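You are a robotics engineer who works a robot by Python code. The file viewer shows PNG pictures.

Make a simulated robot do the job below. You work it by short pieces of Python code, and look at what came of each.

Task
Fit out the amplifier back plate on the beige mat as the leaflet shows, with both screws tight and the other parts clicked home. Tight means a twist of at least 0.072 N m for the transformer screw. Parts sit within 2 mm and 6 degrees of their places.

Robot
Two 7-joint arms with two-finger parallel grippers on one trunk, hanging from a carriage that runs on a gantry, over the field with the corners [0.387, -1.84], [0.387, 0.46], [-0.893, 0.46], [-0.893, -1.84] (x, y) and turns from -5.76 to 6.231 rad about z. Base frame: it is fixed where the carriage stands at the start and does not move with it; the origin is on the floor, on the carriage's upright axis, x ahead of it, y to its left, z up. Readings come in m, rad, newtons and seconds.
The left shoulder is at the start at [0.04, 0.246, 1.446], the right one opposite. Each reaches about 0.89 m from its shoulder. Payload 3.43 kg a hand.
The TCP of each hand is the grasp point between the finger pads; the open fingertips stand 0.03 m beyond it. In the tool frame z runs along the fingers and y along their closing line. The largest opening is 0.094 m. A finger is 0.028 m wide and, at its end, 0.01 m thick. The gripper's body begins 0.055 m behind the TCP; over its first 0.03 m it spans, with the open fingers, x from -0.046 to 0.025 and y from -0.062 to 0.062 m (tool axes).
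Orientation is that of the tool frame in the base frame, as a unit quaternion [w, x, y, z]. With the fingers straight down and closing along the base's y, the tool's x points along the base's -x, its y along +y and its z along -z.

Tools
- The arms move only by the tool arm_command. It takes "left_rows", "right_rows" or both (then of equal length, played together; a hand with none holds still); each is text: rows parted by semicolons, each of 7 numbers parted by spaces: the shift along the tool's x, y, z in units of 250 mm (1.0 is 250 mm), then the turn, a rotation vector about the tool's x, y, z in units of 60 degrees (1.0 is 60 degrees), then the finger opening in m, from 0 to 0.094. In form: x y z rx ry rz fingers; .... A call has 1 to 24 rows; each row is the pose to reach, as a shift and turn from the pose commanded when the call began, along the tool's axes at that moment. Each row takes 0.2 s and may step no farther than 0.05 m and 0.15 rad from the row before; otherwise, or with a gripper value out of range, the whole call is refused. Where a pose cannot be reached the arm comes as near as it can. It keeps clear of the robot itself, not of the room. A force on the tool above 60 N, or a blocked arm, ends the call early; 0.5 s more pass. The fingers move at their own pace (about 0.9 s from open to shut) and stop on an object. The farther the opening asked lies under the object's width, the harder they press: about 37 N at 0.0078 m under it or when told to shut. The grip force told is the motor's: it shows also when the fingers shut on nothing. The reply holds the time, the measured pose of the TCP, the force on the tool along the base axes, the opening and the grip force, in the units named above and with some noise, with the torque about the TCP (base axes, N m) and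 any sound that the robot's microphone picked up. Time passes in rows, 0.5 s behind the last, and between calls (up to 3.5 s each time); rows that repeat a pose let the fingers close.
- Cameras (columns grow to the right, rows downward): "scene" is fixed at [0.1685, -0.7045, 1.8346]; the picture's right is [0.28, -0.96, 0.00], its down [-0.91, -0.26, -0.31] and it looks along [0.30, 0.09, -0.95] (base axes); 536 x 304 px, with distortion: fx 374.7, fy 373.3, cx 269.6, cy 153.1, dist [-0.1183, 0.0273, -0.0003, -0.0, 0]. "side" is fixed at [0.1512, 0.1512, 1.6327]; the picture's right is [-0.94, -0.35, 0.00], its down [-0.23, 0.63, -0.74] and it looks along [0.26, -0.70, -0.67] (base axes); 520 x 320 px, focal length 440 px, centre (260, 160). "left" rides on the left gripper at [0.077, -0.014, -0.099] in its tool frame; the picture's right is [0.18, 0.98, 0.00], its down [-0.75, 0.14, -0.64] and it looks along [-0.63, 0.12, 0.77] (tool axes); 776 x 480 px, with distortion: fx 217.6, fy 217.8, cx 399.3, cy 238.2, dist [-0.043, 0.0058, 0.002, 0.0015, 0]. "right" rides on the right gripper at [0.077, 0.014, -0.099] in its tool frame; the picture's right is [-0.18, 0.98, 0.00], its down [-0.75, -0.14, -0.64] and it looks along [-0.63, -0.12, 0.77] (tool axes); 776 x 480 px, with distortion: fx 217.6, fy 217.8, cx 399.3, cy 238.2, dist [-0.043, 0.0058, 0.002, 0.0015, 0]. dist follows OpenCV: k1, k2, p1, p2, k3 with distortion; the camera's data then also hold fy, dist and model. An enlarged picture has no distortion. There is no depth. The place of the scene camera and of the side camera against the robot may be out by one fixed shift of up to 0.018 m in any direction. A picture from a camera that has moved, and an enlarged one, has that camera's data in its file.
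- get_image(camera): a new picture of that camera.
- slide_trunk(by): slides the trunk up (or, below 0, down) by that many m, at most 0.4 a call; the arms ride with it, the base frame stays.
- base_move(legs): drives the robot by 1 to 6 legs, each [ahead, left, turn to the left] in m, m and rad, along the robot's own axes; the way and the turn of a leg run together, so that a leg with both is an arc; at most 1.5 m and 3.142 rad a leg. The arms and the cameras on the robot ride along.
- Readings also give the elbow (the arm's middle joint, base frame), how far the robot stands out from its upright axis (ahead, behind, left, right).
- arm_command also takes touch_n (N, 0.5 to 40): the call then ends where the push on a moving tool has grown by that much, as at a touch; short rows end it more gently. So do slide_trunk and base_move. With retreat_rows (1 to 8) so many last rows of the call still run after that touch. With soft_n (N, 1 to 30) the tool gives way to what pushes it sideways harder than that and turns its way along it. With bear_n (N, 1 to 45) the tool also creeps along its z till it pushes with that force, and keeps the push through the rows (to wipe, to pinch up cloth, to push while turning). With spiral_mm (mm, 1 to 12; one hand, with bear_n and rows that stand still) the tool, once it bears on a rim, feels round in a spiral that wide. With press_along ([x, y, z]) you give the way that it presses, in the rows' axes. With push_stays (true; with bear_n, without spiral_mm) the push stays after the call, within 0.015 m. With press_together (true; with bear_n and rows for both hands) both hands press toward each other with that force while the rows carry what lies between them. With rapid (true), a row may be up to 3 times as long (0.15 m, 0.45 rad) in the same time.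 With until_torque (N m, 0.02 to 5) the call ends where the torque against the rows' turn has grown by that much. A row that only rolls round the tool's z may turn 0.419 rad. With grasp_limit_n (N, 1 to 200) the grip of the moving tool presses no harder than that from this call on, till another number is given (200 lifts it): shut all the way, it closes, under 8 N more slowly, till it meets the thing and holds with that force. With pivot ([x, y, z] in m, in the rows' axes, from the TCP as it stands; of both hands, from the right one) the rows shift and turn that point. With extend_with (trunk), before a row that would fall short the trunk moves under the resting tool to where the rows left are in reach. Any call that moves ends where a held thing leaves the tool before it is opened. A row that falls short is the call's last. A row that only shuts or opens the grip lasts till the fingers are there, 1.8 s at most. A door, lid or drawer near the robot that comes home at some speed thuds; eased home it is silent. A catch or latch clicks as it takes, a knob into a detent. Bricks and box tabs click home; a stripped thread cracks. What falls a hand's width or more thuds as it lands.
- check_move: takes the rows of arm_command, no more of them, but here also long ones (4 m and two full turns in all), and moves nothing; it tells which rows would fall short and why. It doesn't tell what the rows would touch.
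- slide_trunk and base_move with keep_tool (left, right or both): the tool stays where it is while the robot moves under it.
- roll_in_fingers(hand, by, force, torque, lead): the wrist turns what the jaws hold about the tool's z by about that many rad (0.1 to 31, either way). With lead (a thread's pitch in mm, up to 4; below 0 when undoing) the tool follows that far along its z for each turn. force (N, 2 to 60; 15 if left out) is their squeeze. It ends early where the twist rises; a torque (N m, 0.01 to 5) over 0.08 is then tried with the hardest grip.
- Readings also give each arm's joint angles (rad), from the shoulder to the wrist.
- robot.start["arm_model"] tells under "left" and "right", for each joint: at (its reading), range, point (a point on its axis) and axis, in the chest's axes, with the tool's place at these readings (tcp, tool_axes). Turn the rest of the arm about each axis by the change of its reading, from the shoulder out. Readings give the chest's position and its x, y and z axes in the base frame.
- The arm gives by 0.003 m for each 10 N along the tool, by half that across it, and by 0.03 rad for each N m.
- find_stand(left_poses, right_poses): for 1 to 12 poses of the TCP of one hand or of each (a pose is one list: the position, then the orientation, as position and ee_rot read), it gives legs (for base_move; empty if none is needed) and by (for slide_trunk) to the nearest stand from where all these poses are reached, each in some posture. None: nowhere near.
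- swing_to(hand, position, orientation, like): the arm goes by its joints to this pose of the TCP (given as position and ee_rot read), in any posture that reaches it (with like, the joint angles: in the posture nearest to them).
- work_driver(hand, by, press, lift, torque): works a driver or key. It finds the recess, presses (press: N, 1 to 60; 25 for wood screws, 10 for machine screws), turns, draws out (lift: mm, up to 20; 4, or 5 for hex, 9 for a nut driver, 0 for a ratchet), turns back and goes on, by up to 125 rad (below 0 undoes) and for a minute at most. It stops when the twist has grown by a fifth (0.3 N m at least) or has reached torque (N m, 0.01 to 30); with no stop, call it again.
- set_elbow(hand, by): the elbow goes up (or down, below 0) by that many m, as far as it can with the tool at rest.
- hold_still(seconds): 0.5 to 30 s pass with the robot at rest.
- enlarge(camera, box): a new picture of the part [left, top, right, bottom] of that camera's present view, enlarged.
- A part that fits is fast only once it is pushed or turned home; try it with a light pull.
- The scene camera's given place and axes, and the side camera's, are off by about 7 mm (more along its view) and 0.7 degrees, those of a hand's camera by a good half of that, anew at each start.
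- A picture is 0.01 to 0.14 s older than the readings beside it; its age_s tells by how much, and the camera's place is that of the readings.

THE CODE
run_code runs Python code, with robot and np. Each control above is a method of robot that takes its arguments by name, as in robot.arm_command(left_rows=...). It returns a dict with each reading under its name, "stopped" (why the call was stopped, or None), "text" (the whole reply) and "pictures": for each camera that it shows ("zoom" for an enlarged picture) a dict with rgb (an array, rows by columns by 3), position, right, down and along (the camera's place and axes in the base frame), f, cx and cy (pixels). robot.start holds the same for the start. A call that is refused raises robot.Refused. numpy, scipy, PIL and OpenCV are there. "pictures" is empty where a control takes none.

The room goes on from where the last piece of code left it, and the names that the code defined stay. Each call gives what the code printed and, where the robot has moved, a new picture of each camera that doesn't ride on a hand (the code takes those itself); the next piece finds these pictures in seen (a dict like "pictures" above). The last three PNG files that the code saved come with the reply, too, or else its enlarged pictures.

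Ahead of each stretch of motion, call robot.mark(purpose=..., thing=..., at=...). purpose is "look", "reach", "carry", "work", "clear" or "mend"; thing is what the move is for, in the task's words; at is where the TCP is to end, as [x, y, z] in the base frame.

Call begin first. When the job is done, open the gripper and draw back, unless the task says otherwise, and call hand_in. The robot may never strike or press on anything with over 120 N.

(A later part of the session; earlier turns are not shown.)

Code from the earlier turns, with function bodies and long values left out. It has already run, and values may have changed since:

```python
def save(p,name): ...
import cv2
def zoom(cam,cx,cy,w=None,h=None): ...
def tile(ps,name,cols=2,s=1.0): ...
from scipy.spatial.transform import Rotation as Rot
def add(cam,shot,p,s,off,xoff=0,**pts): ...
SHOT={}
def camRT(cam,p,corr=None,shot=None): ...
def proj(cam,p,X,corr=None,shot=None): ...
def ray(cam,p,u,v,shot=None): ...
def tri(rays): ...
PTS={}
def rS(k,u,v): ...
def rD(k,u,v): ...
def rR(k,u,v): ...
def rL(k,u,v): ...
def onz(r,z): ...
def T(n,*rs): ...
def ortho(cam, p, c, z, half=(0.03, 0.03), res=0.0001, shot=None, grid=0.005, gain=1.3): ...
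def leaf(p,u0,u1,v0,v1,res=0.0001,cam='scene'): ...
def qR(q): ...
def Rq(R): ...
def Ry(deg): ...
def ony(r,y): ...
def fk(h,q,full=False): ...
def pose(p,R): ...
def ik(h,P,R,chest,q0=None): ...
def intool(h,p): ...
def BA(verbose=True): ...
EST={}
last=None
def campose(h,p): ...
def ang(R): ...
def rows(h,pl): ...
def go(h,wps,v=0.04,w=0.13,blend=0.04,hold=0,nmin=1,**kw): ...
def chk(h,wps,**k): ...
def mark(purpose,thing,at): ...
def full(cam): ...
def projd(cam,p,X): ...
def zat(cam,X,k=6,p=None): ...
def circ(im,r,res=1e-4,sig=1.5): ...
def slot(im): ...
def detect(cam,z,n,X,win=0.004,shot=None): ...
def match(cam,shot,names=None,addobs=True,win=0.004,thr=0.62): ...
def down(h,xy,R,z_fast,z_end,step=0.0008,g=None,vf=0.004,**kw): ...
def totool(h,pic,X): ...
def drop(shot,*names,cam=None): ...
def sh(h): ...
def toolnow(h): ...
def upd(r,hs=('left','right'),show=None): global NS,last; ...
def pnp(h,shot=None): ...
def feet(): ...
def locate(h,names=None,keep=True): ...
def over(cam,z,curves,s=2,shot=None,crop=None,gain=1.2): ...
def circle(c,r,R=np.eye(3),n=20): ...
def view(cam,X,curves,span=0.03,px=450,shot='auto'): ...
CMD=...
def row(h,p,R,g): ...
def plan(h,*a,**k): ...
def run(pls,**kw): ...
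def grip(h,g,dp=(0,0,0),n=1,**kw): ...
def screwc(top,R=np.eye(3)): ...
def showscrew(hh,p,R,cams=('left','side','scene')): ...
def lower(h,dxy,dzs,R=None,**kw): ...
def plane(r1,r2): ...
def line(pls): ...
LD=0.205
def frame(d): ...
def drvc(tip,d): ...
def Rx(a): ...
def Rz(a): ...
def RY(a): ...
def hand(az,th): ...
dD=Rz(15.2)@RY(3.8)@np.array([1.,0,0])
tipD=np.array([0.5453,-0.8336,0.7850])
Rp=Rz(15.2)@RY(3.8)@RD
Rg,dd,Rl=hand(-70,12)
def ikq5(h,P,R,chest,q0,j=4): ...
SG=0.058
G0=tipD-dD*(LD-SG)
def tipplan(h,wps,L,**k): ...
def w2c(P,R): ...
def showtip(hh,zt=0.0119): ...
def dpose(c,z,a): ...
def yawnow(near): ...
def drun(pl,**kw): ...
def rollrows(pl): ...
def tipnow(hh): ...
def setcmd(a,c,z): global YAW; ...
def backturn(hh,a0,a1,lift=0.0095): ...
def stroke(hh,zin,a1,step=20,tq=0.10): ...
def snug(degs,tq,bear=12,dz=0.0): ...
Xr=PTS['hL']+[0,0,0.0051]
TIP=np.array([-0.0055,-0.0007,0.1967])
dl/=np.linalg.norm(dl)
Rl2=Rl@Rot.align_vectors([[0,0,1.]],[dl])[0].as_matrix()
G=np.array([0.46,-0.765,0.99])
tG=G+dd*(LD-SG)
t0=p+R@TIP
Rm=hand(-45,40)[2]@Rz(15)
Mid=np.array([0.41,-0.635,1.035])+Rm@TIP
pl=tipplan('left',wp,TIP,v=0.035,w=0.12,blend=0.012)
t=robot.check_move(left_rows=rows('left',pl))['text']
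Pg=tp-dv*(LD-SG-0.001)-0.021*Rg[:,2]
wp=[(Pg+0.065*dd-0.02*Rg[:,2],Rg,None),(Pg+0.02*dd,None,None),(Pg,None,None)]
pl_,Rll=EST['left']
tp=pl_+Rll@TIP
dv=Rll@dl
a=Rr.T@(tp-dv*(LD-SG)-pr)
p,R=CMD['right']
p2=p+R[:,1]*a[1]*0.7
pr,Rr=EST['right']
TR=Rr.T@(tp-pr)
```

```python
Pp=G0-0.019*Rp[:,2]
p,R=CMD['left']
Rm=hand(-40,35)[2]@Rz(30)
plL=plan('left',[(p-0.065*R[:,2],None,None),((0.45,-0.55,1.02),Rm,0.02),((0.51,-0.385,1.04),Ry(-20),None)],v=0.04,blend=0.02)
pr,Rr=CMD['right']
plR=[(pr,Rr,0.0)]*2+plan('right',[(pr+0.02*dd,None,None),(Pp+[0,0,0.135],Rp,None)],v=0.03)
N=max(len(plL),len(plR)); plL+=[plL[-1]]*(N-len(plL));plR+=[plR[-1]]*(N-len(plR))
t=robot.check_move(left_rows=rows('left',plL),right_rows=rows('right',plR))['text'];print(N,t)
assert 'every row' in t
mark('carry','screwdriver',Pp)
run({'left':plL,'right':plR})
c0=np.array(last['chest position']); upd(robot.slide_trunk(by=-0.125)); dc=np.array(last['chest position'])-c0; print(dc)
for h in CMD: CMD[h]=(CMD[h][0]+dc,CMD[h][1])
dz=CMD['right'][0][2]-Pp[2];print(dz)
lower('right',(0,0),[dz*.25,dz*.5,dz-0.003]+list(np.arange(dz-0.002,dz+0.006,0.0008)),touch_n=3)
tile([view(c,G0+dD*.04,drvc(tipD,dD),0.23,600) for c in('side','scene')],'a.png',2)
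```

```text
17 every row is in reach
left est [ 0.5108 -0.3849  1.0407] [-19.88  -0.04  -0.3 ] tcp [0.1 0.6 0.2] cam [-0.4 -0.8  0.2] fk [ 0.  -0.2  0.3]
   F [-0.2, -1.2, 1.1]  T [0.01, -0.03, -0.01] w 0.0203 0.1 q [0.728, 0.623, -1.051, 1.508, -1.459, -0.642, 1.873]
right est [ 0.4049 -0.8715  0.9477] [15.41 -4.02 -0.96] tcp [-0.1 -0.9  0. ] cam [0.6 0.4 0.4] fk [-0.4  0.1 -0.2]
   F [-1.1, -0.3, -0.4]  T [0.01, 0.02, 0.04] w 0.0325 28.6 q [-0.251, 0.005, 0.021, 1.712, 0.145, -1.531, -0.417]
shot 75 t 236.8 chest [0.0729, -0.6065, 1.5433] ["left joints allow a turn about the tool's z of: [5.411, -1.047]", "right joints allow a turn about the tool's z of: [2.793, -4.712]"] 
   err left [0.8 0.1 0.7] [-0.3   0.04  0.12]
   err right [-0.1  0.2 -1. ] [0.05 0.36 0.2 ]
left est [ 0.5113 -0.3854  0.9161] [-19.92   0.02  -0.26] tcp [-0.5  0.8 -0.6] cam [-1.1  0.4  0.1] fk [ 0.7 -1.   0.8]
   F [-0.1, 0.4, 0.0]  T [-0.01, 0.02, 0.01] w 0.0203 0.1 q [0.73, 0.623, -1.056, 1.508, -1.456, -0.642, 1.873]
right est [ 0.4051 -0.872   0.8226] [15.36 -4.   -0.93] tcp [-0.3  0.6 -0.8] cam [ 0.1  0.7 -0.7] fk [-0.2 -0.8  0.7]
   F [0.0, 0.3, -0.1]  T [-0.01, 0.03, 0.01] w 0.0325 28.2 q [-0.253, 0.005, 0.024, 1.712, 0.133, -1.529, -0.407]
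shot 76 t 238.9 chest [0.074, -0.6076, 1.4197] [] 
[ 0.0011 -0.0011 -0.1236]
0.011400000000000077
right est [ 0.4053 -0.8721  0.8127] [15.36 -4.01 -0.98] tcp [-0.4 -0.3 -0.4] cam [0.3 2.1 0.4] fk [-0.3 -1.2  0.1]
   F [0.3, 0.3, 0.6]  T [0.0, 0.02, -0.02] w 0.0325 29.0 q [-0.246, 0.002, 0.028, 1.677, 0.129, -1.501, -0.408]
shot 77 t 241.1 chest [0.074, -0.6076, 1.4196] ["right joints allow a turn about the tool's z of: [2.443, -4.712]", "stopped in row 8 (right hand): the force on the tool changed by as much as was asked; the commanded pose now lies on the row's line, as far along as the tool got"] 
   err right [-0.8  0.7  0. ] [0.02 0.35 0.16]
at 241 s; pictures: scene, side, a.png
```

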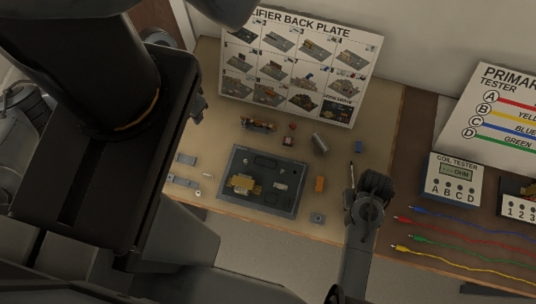

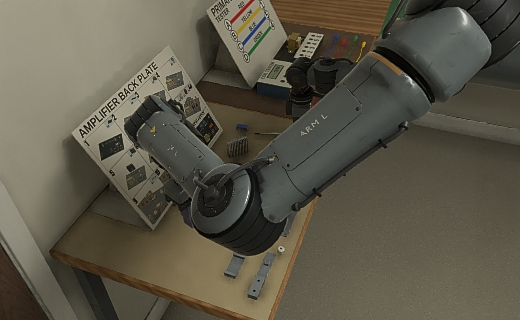

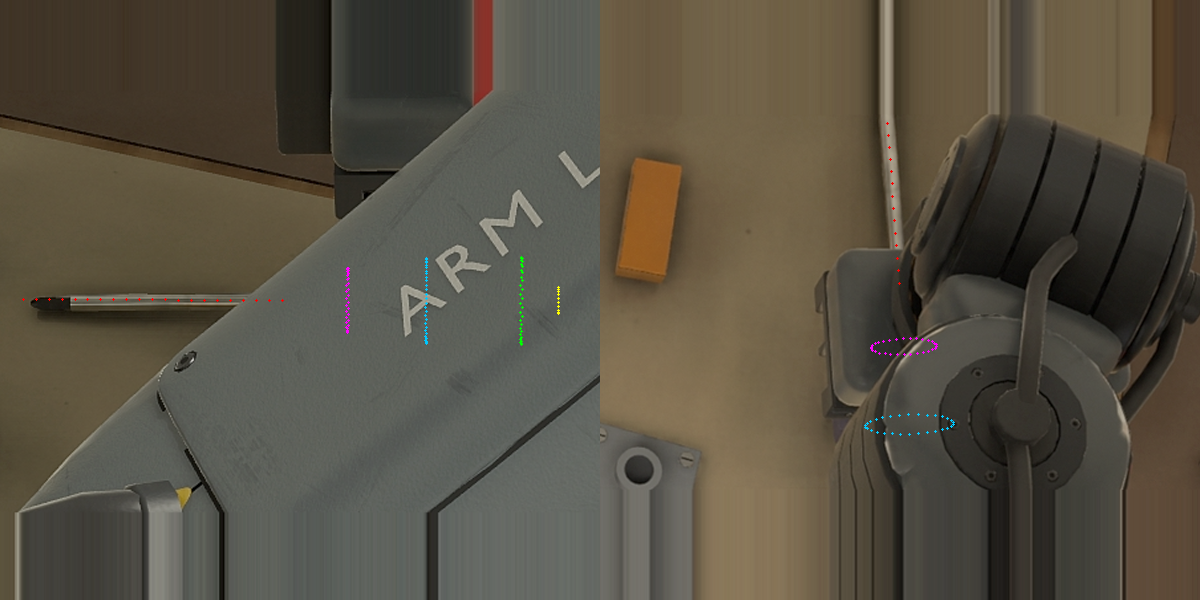

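```python
BA(['hL','hR','hB','fNL','fNR'])
U=PTS['fNR']-PTS['fNL']+PTS['fFR']-PTS['fFL'];U[2]=0;U/=np.linalg.norm(U);V=np.array([-U[1],U[0],0]);PY=np.degrees(np.arctan2(V[1],V[0]))
O=np.mean([PTS['hL']+.084*U+.034*V,PTS['hR']+.008*U+.034*V,PTS['hB']-.08*U-.046*V],0);print(O,PY)
def PL(u,v,z=0): return O+(U*u+V*v+np.array([0,0,z]))*1e-3
def rect(c,yaw,a,b,n=8):
    R=Rz(yaw);t=np.linspace(-1,1,n+1)[:-1];o=np.ones(n)
    q=np.concatenate([np.stack([t,-o],1),np.stack([o,t],1),np.stack([-t,o],1),np.stack([-o,-t],1)])*[a/2,b/2]
    return np.asarray(c)+np.c_[q,np.zeros(len(q))]@R.T
hs=np.array([tri([rS('hs',*a),rD('g',*b)]) for a,b in[((263,765),(181,346)),((321,728),(145,302)),((462,928),(369,231)),((404,967),(401,270))]])
HS=hs.mean(0); d=hs[0]+hs[1]-hs[2]-hs[3]; HSY=np.degrees(np.arctan2(d[1],d[0]))-90; print(HS,HSY,np.linalg.norm(d)/2,np.linalg.norm(hs[0]-hs[1]+hs[3]-hs[2])/2)
p,R=locate('left',['fFL','fFR','hB','fNL'],keep=False)
cur=[rect(PL(-8,50,0),PY,.018,.0605),rect(PL(-8,50,6),PY,.022,.0645)]
cs=[rect(HS,HSY,.0175,.06),rect([HS[0],HS[1],.7802],HSY,.0175,.06)]
tile([view('scene',PL(-8,50),cur,0.08,650),view('left',PL(-8,50),cur,0.08,650),view('scene',HS,cs,0.09,650),view('side',HS-[0,0,.02],cs,0.11,650)],'a.png',2)
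```

```text
rms 0.6504115915472832 [(4.4, 'right', None, 'c_fp'), (3.6, 'right', None, 'c_fm'), (2.2, 'left', None, 'c_fm'), (1.9, 'left', None, 'c_fp'), (1.5, 'side', 0, 'tA')]
scene [-0.0032 -0.0038  0.0158 -0.0007 -0.0057  0.0021] [0.0026 0.0024 0.0009 0.0023 0.0024 0.0008]
side [-0.0096  0.0078  0.0071  0.0023  0.0023  0.0035] [0.0015 0.0014 0.0009 0.0012 0.0013 0.0011]
left [ 0.0026  0.0002  0.0024 -0.0072 -0.0042 -0.    ] [0.0002 0.0003 0.0004 0.0012 0.0009 0.0007]
right [-0.0003 -0.0004 -0.001   0.005   0.006  -0.002 ] [0.0002 0.0004 0.0005 0.0014 0.001  0.0009]
('left', 0) [ 0.0004  0.0002 -0.0003 -0.0006  0.0001  0.0004]
('left', 1) [ 0.0005 -0.0005  0.0008  0.0003 -0.0003  0.0007]
('left', 10) [-0.0002  0.0001  0.0009 -0.0005 -0.0001 -0.0002]
('left', 11) [ 0.0013 -0.0011  0.001   0.0003  0.0008  0.0001]
('left', 12) [-0.0007  0.0012 -0.0003 -0.0002  0.     -0.0009]
('left', 14) [ 0.0003  0.0018 -0.0007 -0.0006 -0.0002 -0.0002]
('left', 15) [-0.001   0.0008  0.0002 -0.0001  0.0002 -0.0006]
('left', 16) [-0.0005  0.0005  0.0002 -0.0003 -0.0003 -0.0004]
('left', 17) [-0.0006  0.0001 -0.0007  0.0002 -0.0002 -0.0012]
('left', 2) [ 0.0007 -0.0002 -0.0002  0.0001  0.0005 -0.    ]
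('left', 20) [-0.0004 -0.0007 -0.0002  0.0003 -0.0001 -0.0001]
('left', 21) [ 0.0007  0.0011 -0.     -0.0003 -0.      0.0005]
('left', 22) [ 0.0002 -0.0006 -0.0004  0.0004 -0.      0.0002]
('left', 3) [-0.0001 -0.0004 -0.      0.     -0.0002  0.0005]
('left', 36) [ 0.0005  0.0006  0.0002 -0.001   0.0008 -0.0007]
('left', 5) [ 0.0003  0.0003  0.     -0.0002 -0.0006  0.0015]
('left', 8) [-0.0001  0.0003  0.0005  0.0002  0.0002 -0.0002]
('right', 0) [-0.0002 -0.0011  0.0006  0.0011 -0.0003  0.0014]
('right', 1) [-0.0004 -0.0004 -0.0003  0.0007 -0.     -0.0007]
('right', 27) [-0.0008  0.0003 -0.0009 -0.0004 -0.0002  0.0003]
('right', 29) [ 0.0009  0.0004  0.     -0.0005  0.0005  0.0004]
hL [ 0.3808 -0.5214  0.7958] [0.0002 0.0002 0.0005]
hR [ 0.3809 -0.5974  0.7958] [0.0003 0.0003 0.0005]
hB [ 0.461  -0.6854  0.7957] [0.0003 0.0002 0.0005]
fNL [ 0.3339 -0.4945  0.7848] [0.0002 0.0002 0.0004]
fNR [ 0.3341 -0.7165  0.785 ] [0.0003 0.0002 0.0005]
[ 0.4149 -0.6054  0.7957] 0.06590576419050799
[ 0.5564 -0.7333  0.8309] -41.951686756525085 0.059522083360082155 0.017141583634104764
fFL 0.91 [-1.3 -0.4] | fFR 0.9 [-1.5  0.9] | hB 1.69 [-1.6  1. ] | 
pnp left [ 1.2  0.9  0.1 -0.7 -0.5 -1.8] {'fFL': 0.4, 'fFR': 0.9, 'hB': 1.2}
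tool [ 0.5096 -0.3854  0.9152] [-19.83   0.04  -0.38] est [ 0.5106 -0.3861  0.9157]
at 241 s; pictures: a.png
```

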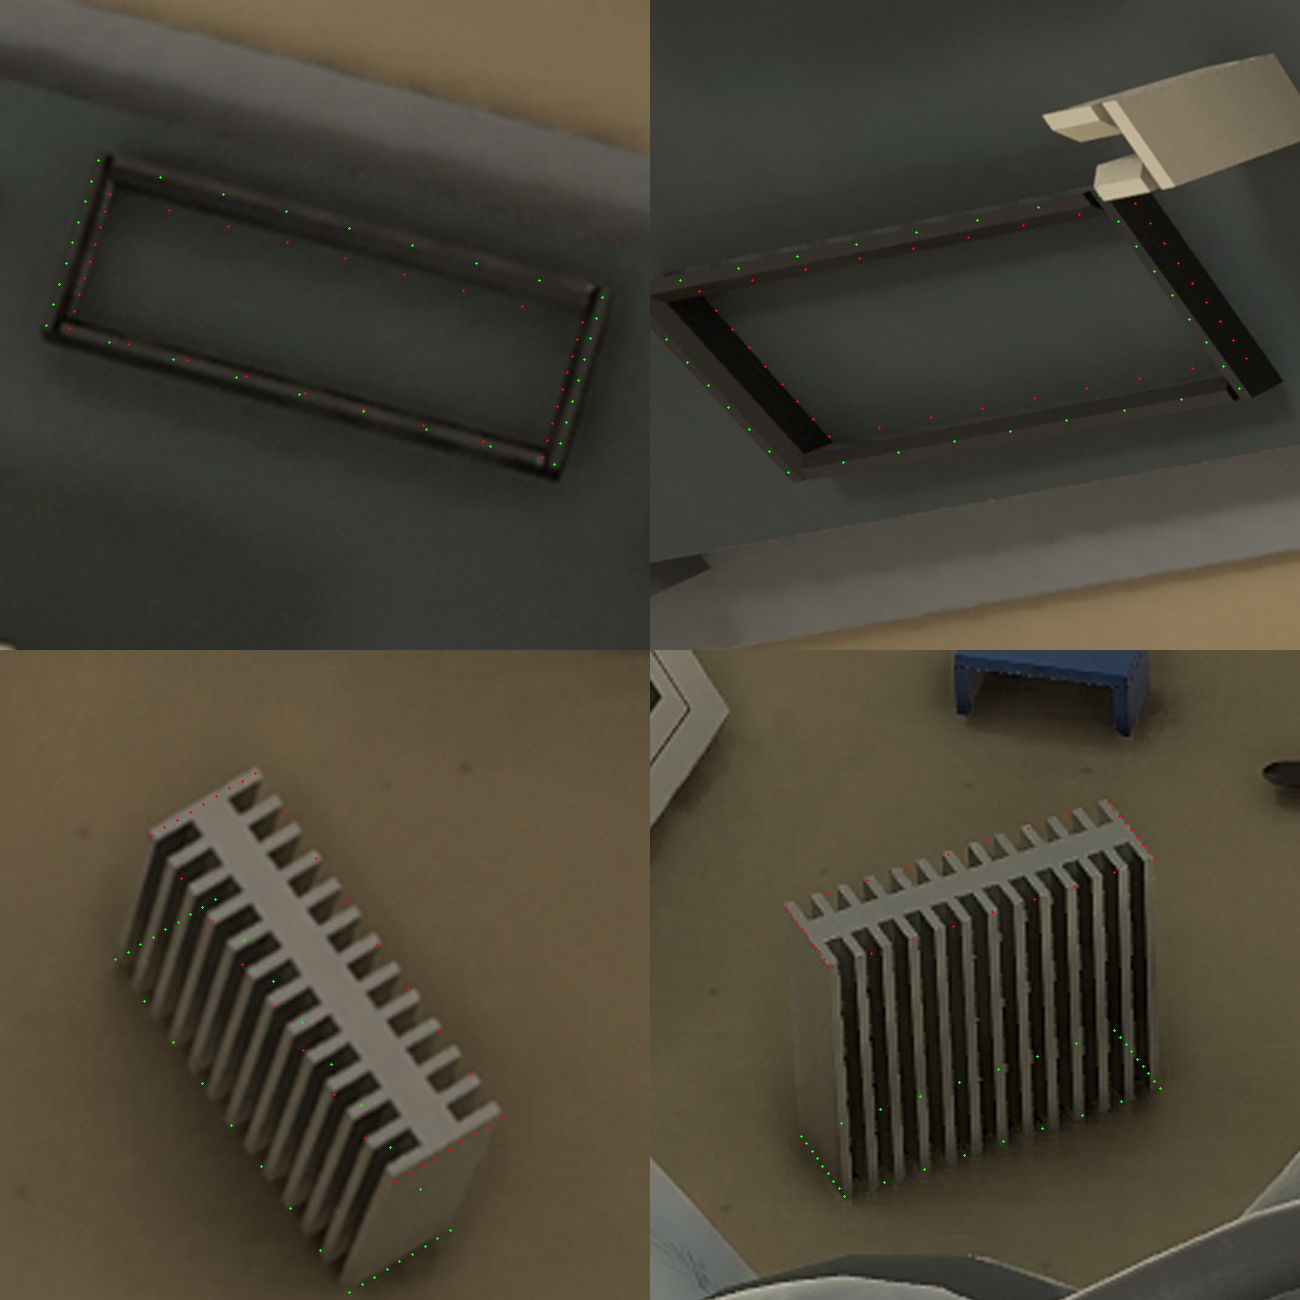

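```python
p,R=CMD['right']
mark('clear','screwdriver',p+[0,0,0.05])
grip('right',0.052,n=2)
th=np.array([HS[0],HS[1],0.840])
mark('reach','heat sink',th)
go('right',[(p+[0,0,0.05],None,None),(th+[0,0,0.055],Ry(HSY),0.078),(th,None,None)],blend=0.025,v=0.035,hold=1)
p,R=locate('right',['fFL','fFR','hB'],keep=False)
print(R.T@(HS-p))
tile([view('right',HS,cs,0.09,650),view('scene',G0+dD*.04,drvc(tipD,dD),0.23,650)],'a.png',2)
```

```text
right est [ 0.4053 -0.872   0.8127] [15.36 -4.01 -0.98] tcp [-0.4 -0.4 -0.4] cam [0.2 1.9 0.4] fk [-0.3 -1.4  0.1]
   F [0.1, 0.8, -0.2] [0.0, 0.27, 0.14] T [-0.01, 0.01, 0.02] w 0.0524 0.0 q [-0.246, 0.002, 0.028, 1.677, 0.129, -1.501, -0.408]
shot 78 t 242.0 chest [0.074, -0.6076, 1.4196] ["right joints allow a turn about the tool's z of: [2.443, -4.712]"] 
   err right [-0.8  0.9 -0. ] [0.02 0.34 0.15]
right est [ 0.5567 -0.7306  0.8397] [-41.87  -0.19   0.04] tcp [-0.4  0.7  0.2] cam [0.5 0.2 0.5] fk [-0.5 -1.4 -0.2]
   F [-0.2, 0.1, -0.6]  T [0.03, 0.03, 0.02] w 0.0785 0.0 q [0.213, -0.126, -0.269, 1.23, 0.553, -1.456, 0.487]
shot 79 t 245.1 chest [0.074, -0.6076, 1.4196] ["right joints allow a turn about the tool's z of: [0.349, -6.283]"] 
   err right [ 0.3  2.7 -0.3] [0.04 0.19 0.08]
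fFR 0.9 [1.4 0.3] | hB 1.65 [1.3 0.4] | 
pnp right [-1.4 -0.7  0.2  0.4 -0.3 -0.4] {'fFR': 0.2, 'hB': 0.1}
tool [ 0.5559 -0.7309  0.8395] [-41.89  -0.16  -0.03] est [ 0.5567 -0.7306  0.8397]
[-0.0021 -0.0014  0.0086]
at 245 s; pictures: scene, side, a.png
```

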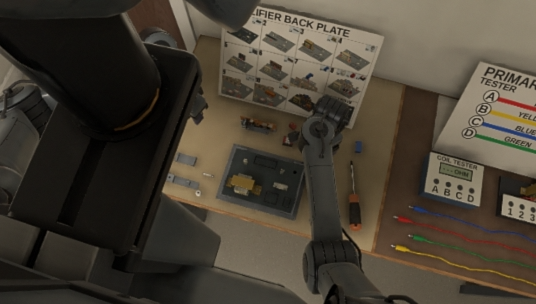

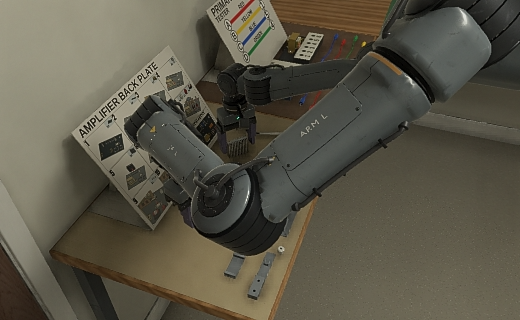

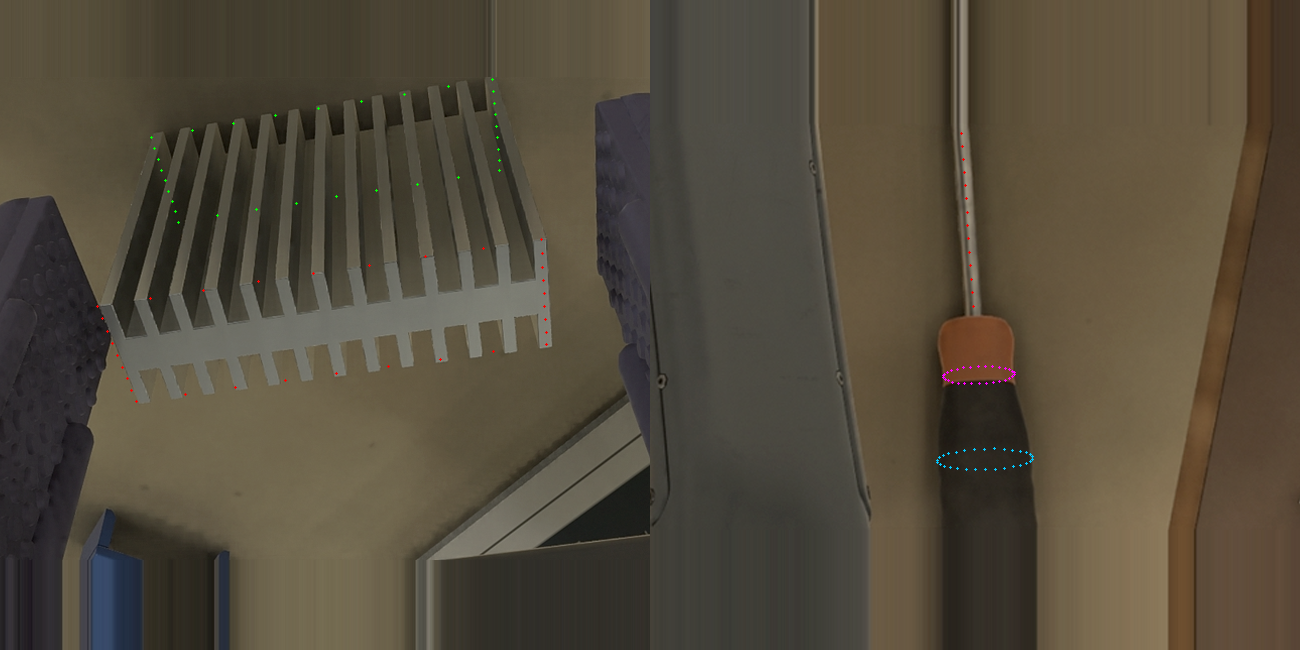

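```python
Rh=Ry(HSY)
grip('right',0.0,-0.0011*Rh[:,1]-0.0015*Rh[:,0],n=5,grasp_limit_n=36)
p,R=locate('right',['fFL','fFR','hB'],keep=False)
HT=R.T@(HS-p);print(HT); HT[1]=0
im0=view('right',HS,cs,0.09,650)
assert 0.056<last['right_grip_width']<0.062
Rs=Ry(PY); seatH=PL(-8,50.2,50.7); ts=seatH-Rs@HT
mark('carry','heat sink',ts)
p,R=CMD['right']
go('right',[(p+[0,0,0.058],None,None),(ts+[0.003,0,0.042],Rs,None),(ts+[0,0,0.016],None,None)],blend=0.02,v=0.03)
lower('right',(0,0),[0.003,0.006,0.006],touch_n=4)
def boxc(p,R,c,a,b,h):
    # outline of a held box: top centre c in tool axes, size a (tool x), b (tool y), h
    return [p+rect(c,0,a,b)@R.T,p+rect(np.asarray(c)+[0,0,h],0,a,b)@R.T]
p,R=locate('right',['fFL','fFR','hB','fNR','fNL','ring'],keep=False); print('off',(p+R@(HT+[0,0,.0507])-PL(-8,50.2))*1e3)
locate('left',['fFL','fFR','hB'],keep=False)
cur=boxc(p,R,HT,.0175,.06,.0507)+[rect(PL(-8,50.2,6),PY,.0245,.0645)]
tile([im0,view('right',PL(-8,50,10),cur,0.09,650),view('left',PL(-28,50,10),cur,0.06,650),view('scene',PL(-8,50,10),cur,0.09,650)],'a.png',2)
```

```text
right est [ 0.5558 -0.7337  0.8397] [-41.92  -0.1    0.07] tcp [-0.7  0.  -0.8] cam [-0.1  1.   0.6] fk [-0.1 -1.6  0.1]
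   F [0.1, -0.2, -0.3] [0.02, 0.12, 0.26] T [-0.01, 0.03, 0.0] w 0.059 36.9 q [0.208, -0.122, -0.265, 1.239, 0.553, -1.457, 0.483]
shot 80 t 246.4 chest [0.074, -0.6076, 1.4196] ["right joints allow a turn about the tool's z of: [0.349, -6.283]"] 
   err right [-1.   1.4 -0.3] [0.07 0.1  0.03]
fFR 0.9 [0.7 0.6] | hB 1.69 [0.5 0.9] | 
pnp right [-1.1 -0.3  0.8  0.3  0.3 -0.9] {'fFR': 0.4, 'hB': 0.3}
tool [ 0.555  -0.7335  0.8395] [-41.93  -0.1    0.14] est [ 0.5558 -0.7337  0.8397]
[-0.001   0.0011  0.0085]
right est [ 0.4636 -0.5948  0.8701] [ 0.38 -0.24 -0.12] tcp [-0.2 -0.1  0.3] cam [ 0.7  0.1 -0.7] fk [-0.6 -1.3  0.3]
   F [-0.4, 0.7, -1.4]  T [0.0, -0.04, -0.01] w 0.059 37.0 q [0.103, -0.079, -0.695, 1.452, 0.398, -1.588, 0.309]
shot 81 t 249.0 chest [0.0739, -0.6076, 1.4196] ["right joints allow a turn about the tool's z of: [1.222, -6.283]"] 
   err right [-0.5  2.5 -0.9] [-0.12  0.24  0.32]
right est [ 0.4631 -0.5958  0.8656] [ 0.27 -0.23 -0.08] tcp [ 0.6 -0.1  0.7] cam [-1.   0.1 -0.1] fk [-0.2 -1.3 -0.1]
   F [0.7, -0.5, -0.6]  T [0.0, 0.02, -0.01] w 0.059 37.1 q [0.099, -0.082, -0.688, 1.44, 0.396, -1.573, 0.307]
shot 82 t 249.9 chest [0.0739, -0.6076, 1.4196] ["right joints allow a turn about the tool's z of: [1.047, -6.283]"] 
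   err right [-1.1  1.6  0.6] [-0.08  0.23  0.2 ]
fFL 0.69 X | fFR 0.67 X | hB 1.56 [-0.5  0.3] | fNR 0.89 [-0.1  0.1] | ring 2.01 [0. 0.] | 
pnp right [-0.2  0.5 -0.2 -0.5  0.3  2.2] {'hB': 0.4, 'fNR': 0.4, 'ring': 0.6}
tool [ 0.4624 -0.5958  0.866 ] [ 0.21 -0.19 -0.04] est [ 0.4631 -0.5958  0.8656]
off [-1.9758  1.5174 11.062 ]
fFL 0.92 [-1.4 -0.4] | fFR 0.43 X | hB 0.24 X | 
pnp left [ 0.5  0.8  0.6 -0.9  0.7 -0.2] {'fFL': 0.1}
tool [ 0.5098 -0.3859  0.9148] [-19.86   0.07  -0.27] est [ 0.5091 -0.386   0.915 ]
at 250 s; pictures: scene, side, a.png
```

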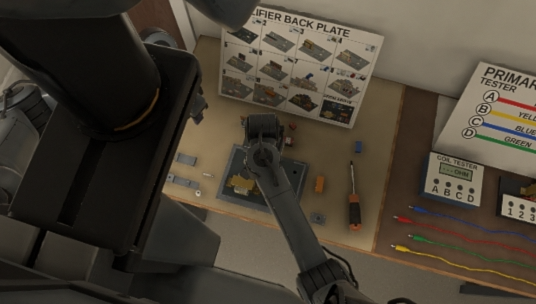

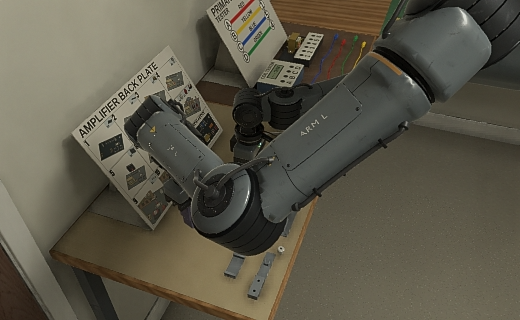

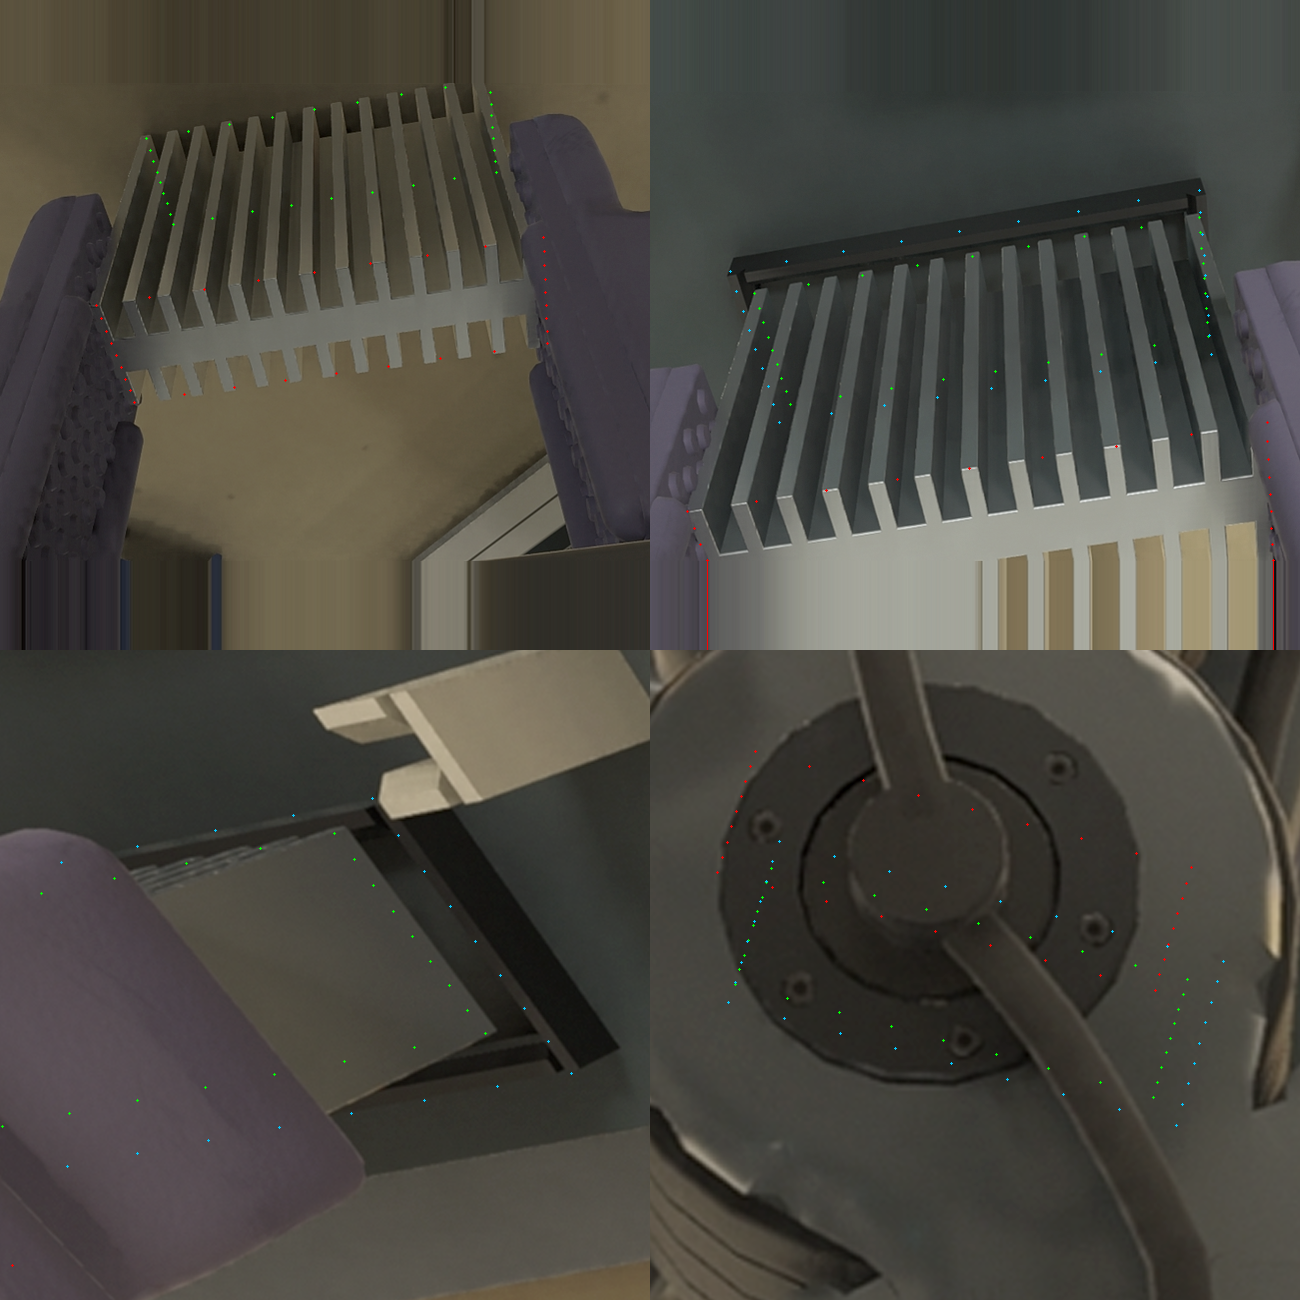

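```python
def view(cam,X,curves,span=0.03,px=450,shot='auto',gain=1.3):
    z=zat(cam,X)
    if z is None: return np.zeros((px,px,3),np.uint8)
    sht=sh(cam) if isinstance(shot,str) else shot
    R,t=camRT(cam,z); d=((np.asarray(X)-t)@R)[2]; need=span*z['f']/d; H=z['rgb'].shape[0]
    if need>H: z=zat(cam,X,k=max(1,6*H/need))
    return over(cam,z,curves,px/(span*z['f']/d),sht,(np.asarray(X),(px,px)),gain)
p,R=CMD['right']; CMD['right']=(p+[-0.0015,0.0014,0],R)   # steady offset of the right hand
lower('right',(0.0019,-0.0015),[0.0005,0.002,0.0035]+list(np.arange(0.0045,0.016,0.0008)),touch_n=6)
p,R=locate('right',['fFL','fFR','hB','fNR','fNL','ring'],keep=False); print('off',(p+R@(HT+[0,0,.0507])-PL(-8,50.2))*1e3)
locate('left',['fFL','fFR','hB'],keep=False)
cur=boxc(p,R,HT,.0175,.06,.0507)+[rect(PL(-8,50.2,6),PY,.0245,.0645)]
tile([view('right',PL(-8,45,5),cur,0.075,650),view('left',PL(-33,50,5),cur,0.05,650)],'a.png',2)
```

```text
right est [ 0.4652 -0.5969  0.8564] [ 0.24 -0.21 -0.02] tcp [-1.4  0.3  0.7] cam [-0.2 -0.1 -0.4] fk [ 0.5 -1.6 -0. ]
   F [-0.6, 0.3, -0.2]  T [-0.07, -0.04, -0.07] w 0.059 37.0 q [0.098, -0.093, -0.668, 1.408, 0.386, -1.543, 0.298]
shot 83 t 253.2 chest [0.074, -0.6076, 1.4196] ["right joints allow a turn about the tool's z of: [0.873, -6.109]", 'heard: snap', "stopped in row 14 (right hand): the force on the tool changed by as much as was asked; the commanded pose now lies on the row's line, as far along as the tool got"] 
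   err right [0.7 0.5 0. ] [-0.02  0.21  0.17]
fFL 0.62 X | fFR 0.73 X | hB 1.58 [0.1 0.3] | fNR 0.9 [0.3 0.4] | ring 1.97 [0.3 0.2] | 
pnp right [-0.5  0.1 -0.3  0.5  0.9  0.9] {'hB': 0.3, 'fNR': 0.5, 'ring': 0.6}
tool [ 0.4647 -0.5974  0.8563] [ 0.16 -0.24  0.05] est [ 0.4652 -0.5969  0.8564]
off [0.3192 0.0332 1.2744]
fFL 0.92 [-1.3 -0.4] | fFR 0.38 X | hB 0.25 X | 
pnp left [ 0.5  0.8  0.5 -0.8  0.7 -0.1] {'fFL': 0.1}
tool [ 0.5098 -0.3859  0.9147] [-19.86   0.07  -0.28] est [ 0.5095 -0.386   0.9153]
at 253 s; pictures: scene, side, a.png
```

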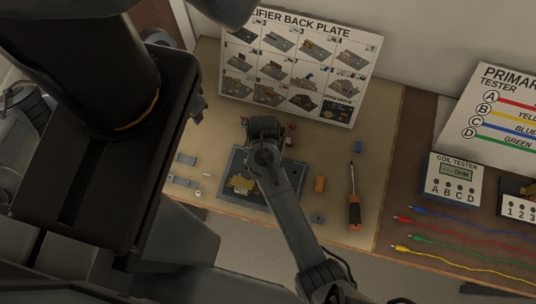

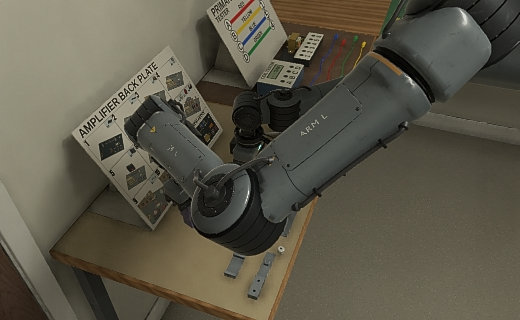

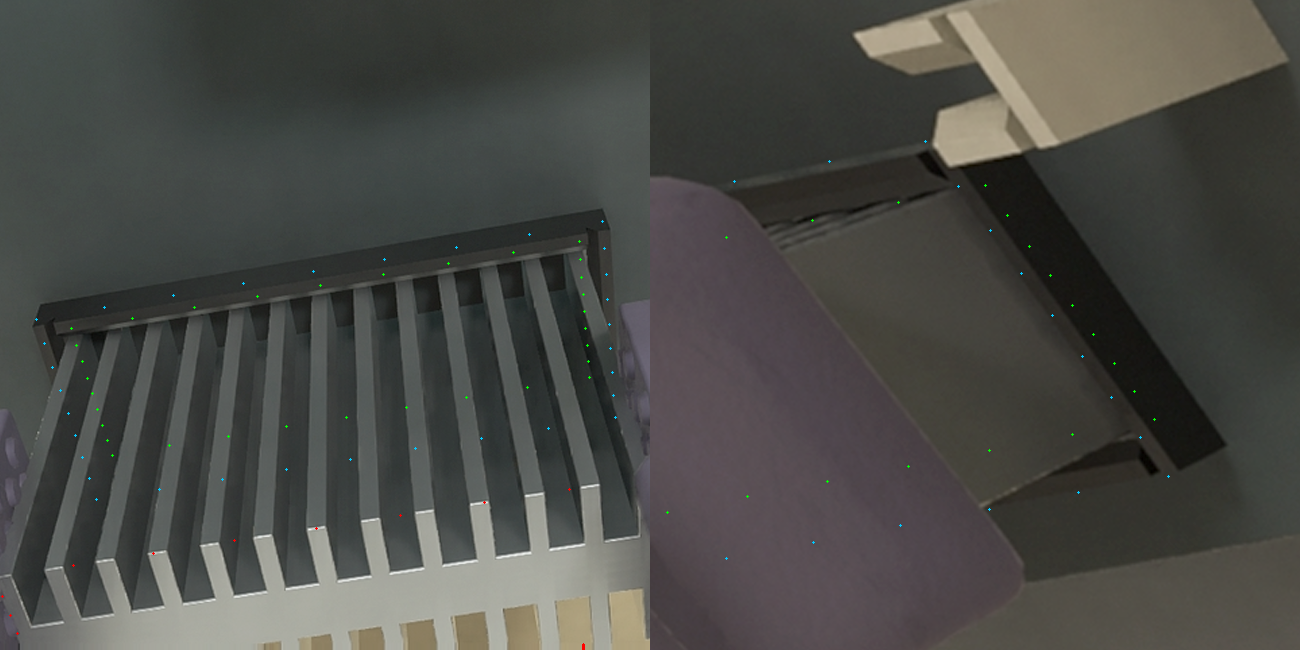

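```python
def press(h,n=20,mm=10,step=0.001,dxy=(0,0)):
    z0=EST[h][0][2]; r=lower(h,dxy,list(np.arange(step,mm*1e-3+1e-6,step)),touch_n=n); print('   sank',round((z0-EST[h][0][2])*1e3,1)); return r
def pull(h,mm=1.2):
    z0=EST[h][0][2]; r=lower(h,(0,0),[-mm*1e-3]*3); print('   rose',round((EST[h][0][2]-z0)*1e3,1)); return r
mark('work','heat sink',ts)
press('right',20); pull('right',1.2)
p,R=locate('right',['fFL','fFR','hB','fNR','fNL','ring'],keep=False); print('off',(p+R@(HT+[0,0,.0507])-PL(-8,50.2))*1e3)
```

```text
right est [ 0.465  -0.5968  0.8563] [ 0.22 -0.22 -0.01] tcp [-1.2  0.2  0.7] cam [-0.2 -0.3 -0.3] fk [ 0.7 -1.7 -0.1]
   F [-0.6, -0.3, 1.4]  T [-0.14, -0.08, 0.01] w 0.059 37.1 q [0.098, -0.093, -0.668, 1.408, 0.386, -1.543, 0.298]
shot 84 t 255.4 chest [0.074, -0.6076, 1.4194] ["right joints allow a turn about the tool's z of: [0.873, -6.109]", "stopped in row 8 (right hand): the force on the tool changed by as much as was asked; the commanded pose now lies on the row's line, as far along as the tool got"] 
   err right [0.5 0.6 0. ] [-0.01  0.22  0.15]
   sank 0.2
right est [ 0.4647 -0.597   0.8566] [ 0.19 -0.12 -0.  ] tcp [-1.   0.1  0.6] cam [ 0.2 -0.3 -0.4] fk [ 0.6 -1.7 -0.1]
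   F [0.9, 2.3, -5.3] [1.14, 1.92, -4.71] T [0.12, -0.07, -0.04] w 0.059 37.3 q [0.096, -0.091, -0.668, 1.412, 0.387, -1.543, 0.298]
shot 85 t 256.1 chest [0.0739, -0.6073, 1.4195] ["right joints allow a turn about the tool's z of: [0.873, -6.109]"] 
   err right [ 0.2  0.4 -0.8] [-0.    0.12  0.13]
   rose 0.4
fFL 0.62 X | fFR 0.75 X | hB 1.54 [ 0.3 -0.1] | fNR 0.89 [0.4 0.4] | ring 1.98 [0.3 0.1] | 
pnp right [-0.2  0.1 -0.4  2.1  1.7 -0.5] {'hB': 0.6, 'fNR': 1.2, 'ring': 0.9}
tool [ 0.4645 -0.5972  0.8565] [ 0.18 -0.25  0.05] est [ 0.4647 -0.597   0.8566]
off [0.1291 0.1676 1.4743]
at 256 s; pictures: scene, side, 1204_zoom.png, 1205_zoom.png, 1206_zoom.png
```

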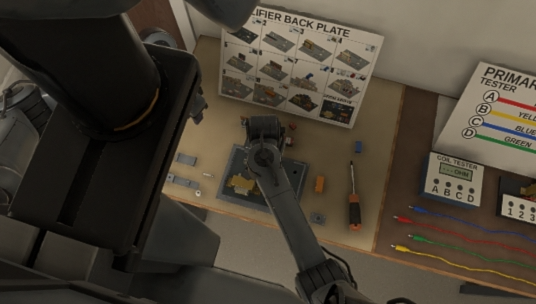

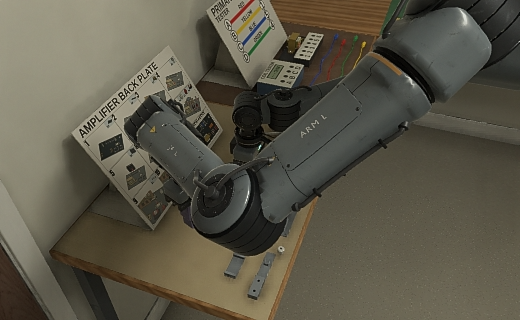

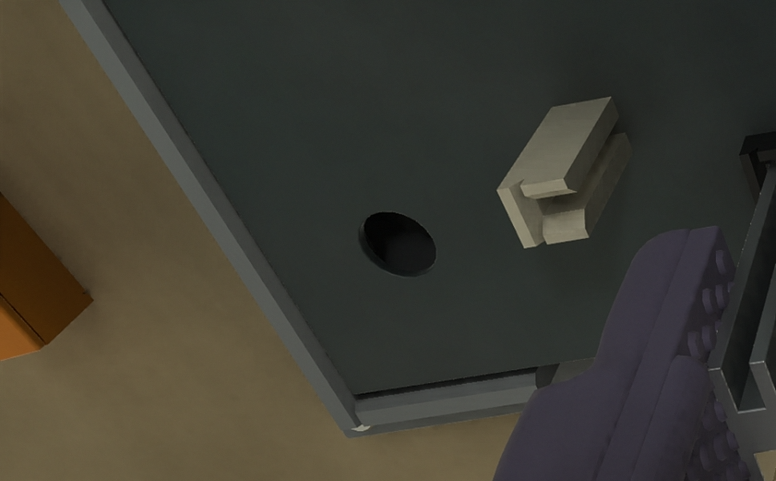

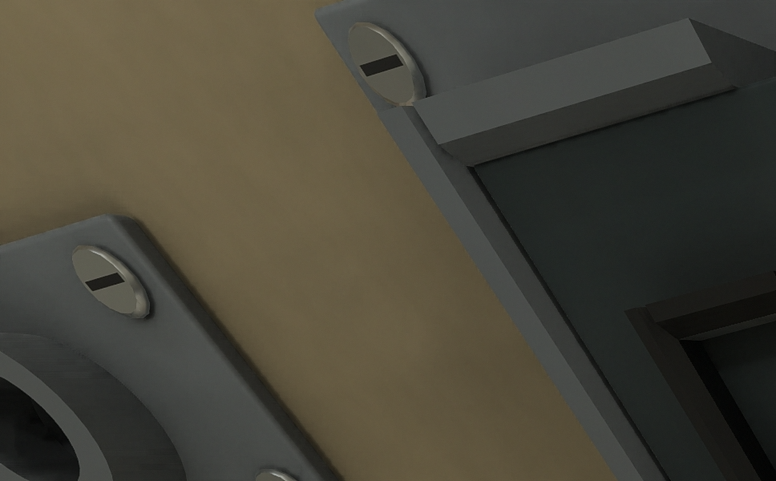

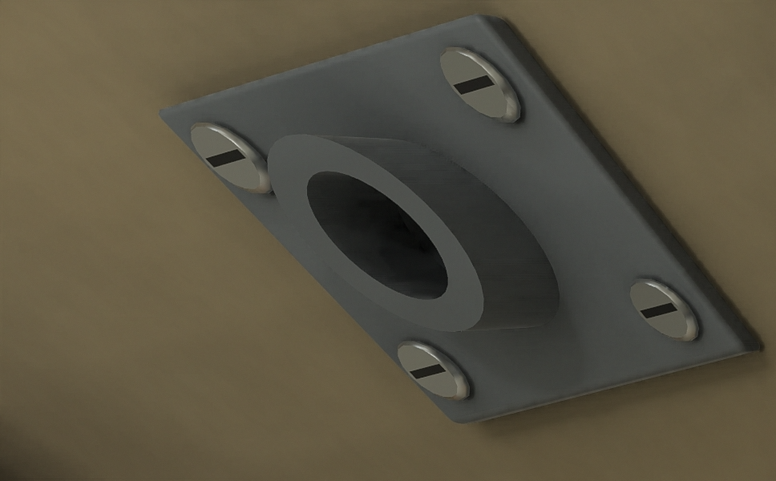

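```python
b0=T('pcbL',rS('pcb',153,157),rD('f',317,1070));b1=T('pcbR',rS('pcb',586,268),rD('f',534,738))
PB=(b0+b1)/2; print(PB,np.linalg.norm(b1-b0),np.degrees(np.arctan2((b1-b0)[0],-(b1-b0)[1])))
def face(cam,z,o,eu,ev,ur,vr,res=0.0001,shot=None,grid=0.005):
    us=np.arange(ur[0],ur[1],res);vs=np.arange(vr[1],vr[0],-res);Uu,Vv=np.meshgrid(us,vs)
    uv=(proj(cam,z,o+Uu[...,None]*eu+Vv[...,None]*ev,None,shot)-.5).astype(np.float32)
    im=cv2.remap(np.asarray(z['rgb']).astype(np.uint8),uv[...,0],uv[...,1],cv2.INTER_CUBIC);im=(255*(im/255.)**.7).astype(np.uint8)
    for i in range(-30,31):
        for j in range(-30,31): cv2.circle(im,(int(round((j*grid-ur[0])/res)),int(round((vr[1]-i*grid)/res))),1 if i and j else 2,(0,255,255) if i and j else (255,0,255),-1)
    return im
eu=(b1-b0)/np.linalg.norm(b1-b0);ez=np.array([0,0,1.])
tile([face('left',zat('left',PB-[0,0,.02],4),PB,eu,ez,(-.06,.06),(-.055,.005),shot=SHOT[('left',83)]),face('scene',zat('scene',PB),PB,eu,ez,(-.06,.06),(-.055,.005))],'a.png',1)
cl=np.array([tri([rS('hs',*a),rD('g',*b)]) for a,b in[((788,833),(263,128)),((851,840),(279,93)),((843,962),(398,106)),((780,955),(384,142))]])
CL=cl.mean(0); d=cl[0]+cl[1]-cl[2]-cl[3]; CLY=np.degrees(np.arctan2(d[1],d[0])); print(CL,CLY,np.linalg.norm(d)/2)
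T('conn1',rS('pcb',276,230),rD('f',418,990));T('conn1b',rS('pcb',281,204),rD('f',390,985));T('conn2',rS('pcb',418,266),rD('f',490,882));T('conn2b',rS('pcb',423,240),rD('f',463,876));T('green',rS('pcb',363,262),rD('f',451,970))
tile([ortho('scene',zat('scene',PB),PB,PB[2]-0.006,(.03,.06),0.0001),full('left')],'b.png',1)
```

```text
pcbL [ 0.5696 -0.4912  0.835 ] 0.4
pcbR [ 0.5703 -0.5995  0.8346] 0.62
[ 0.57   -0.5453  0.8348] 0.10829625008322621 0.35546524274718394
[ 0.5883 -0.8452  0.7936] 7.9857645661893715 0.032367827216713295
conn1 [ 0.5623 -0.5242  0.8293] 0.15
conn1b [ 0.5688 -0.5234  0.8294] 0.14
conn2 [ 0.5626 -0.5598  0.8287] 0.19
conn2b [ 0.5689 -0.5591  0.8291] 0.45
green [ 0.5657 -0.5445  0.8148] 0.1
at 256 s; pictures: a.png, b.png
```

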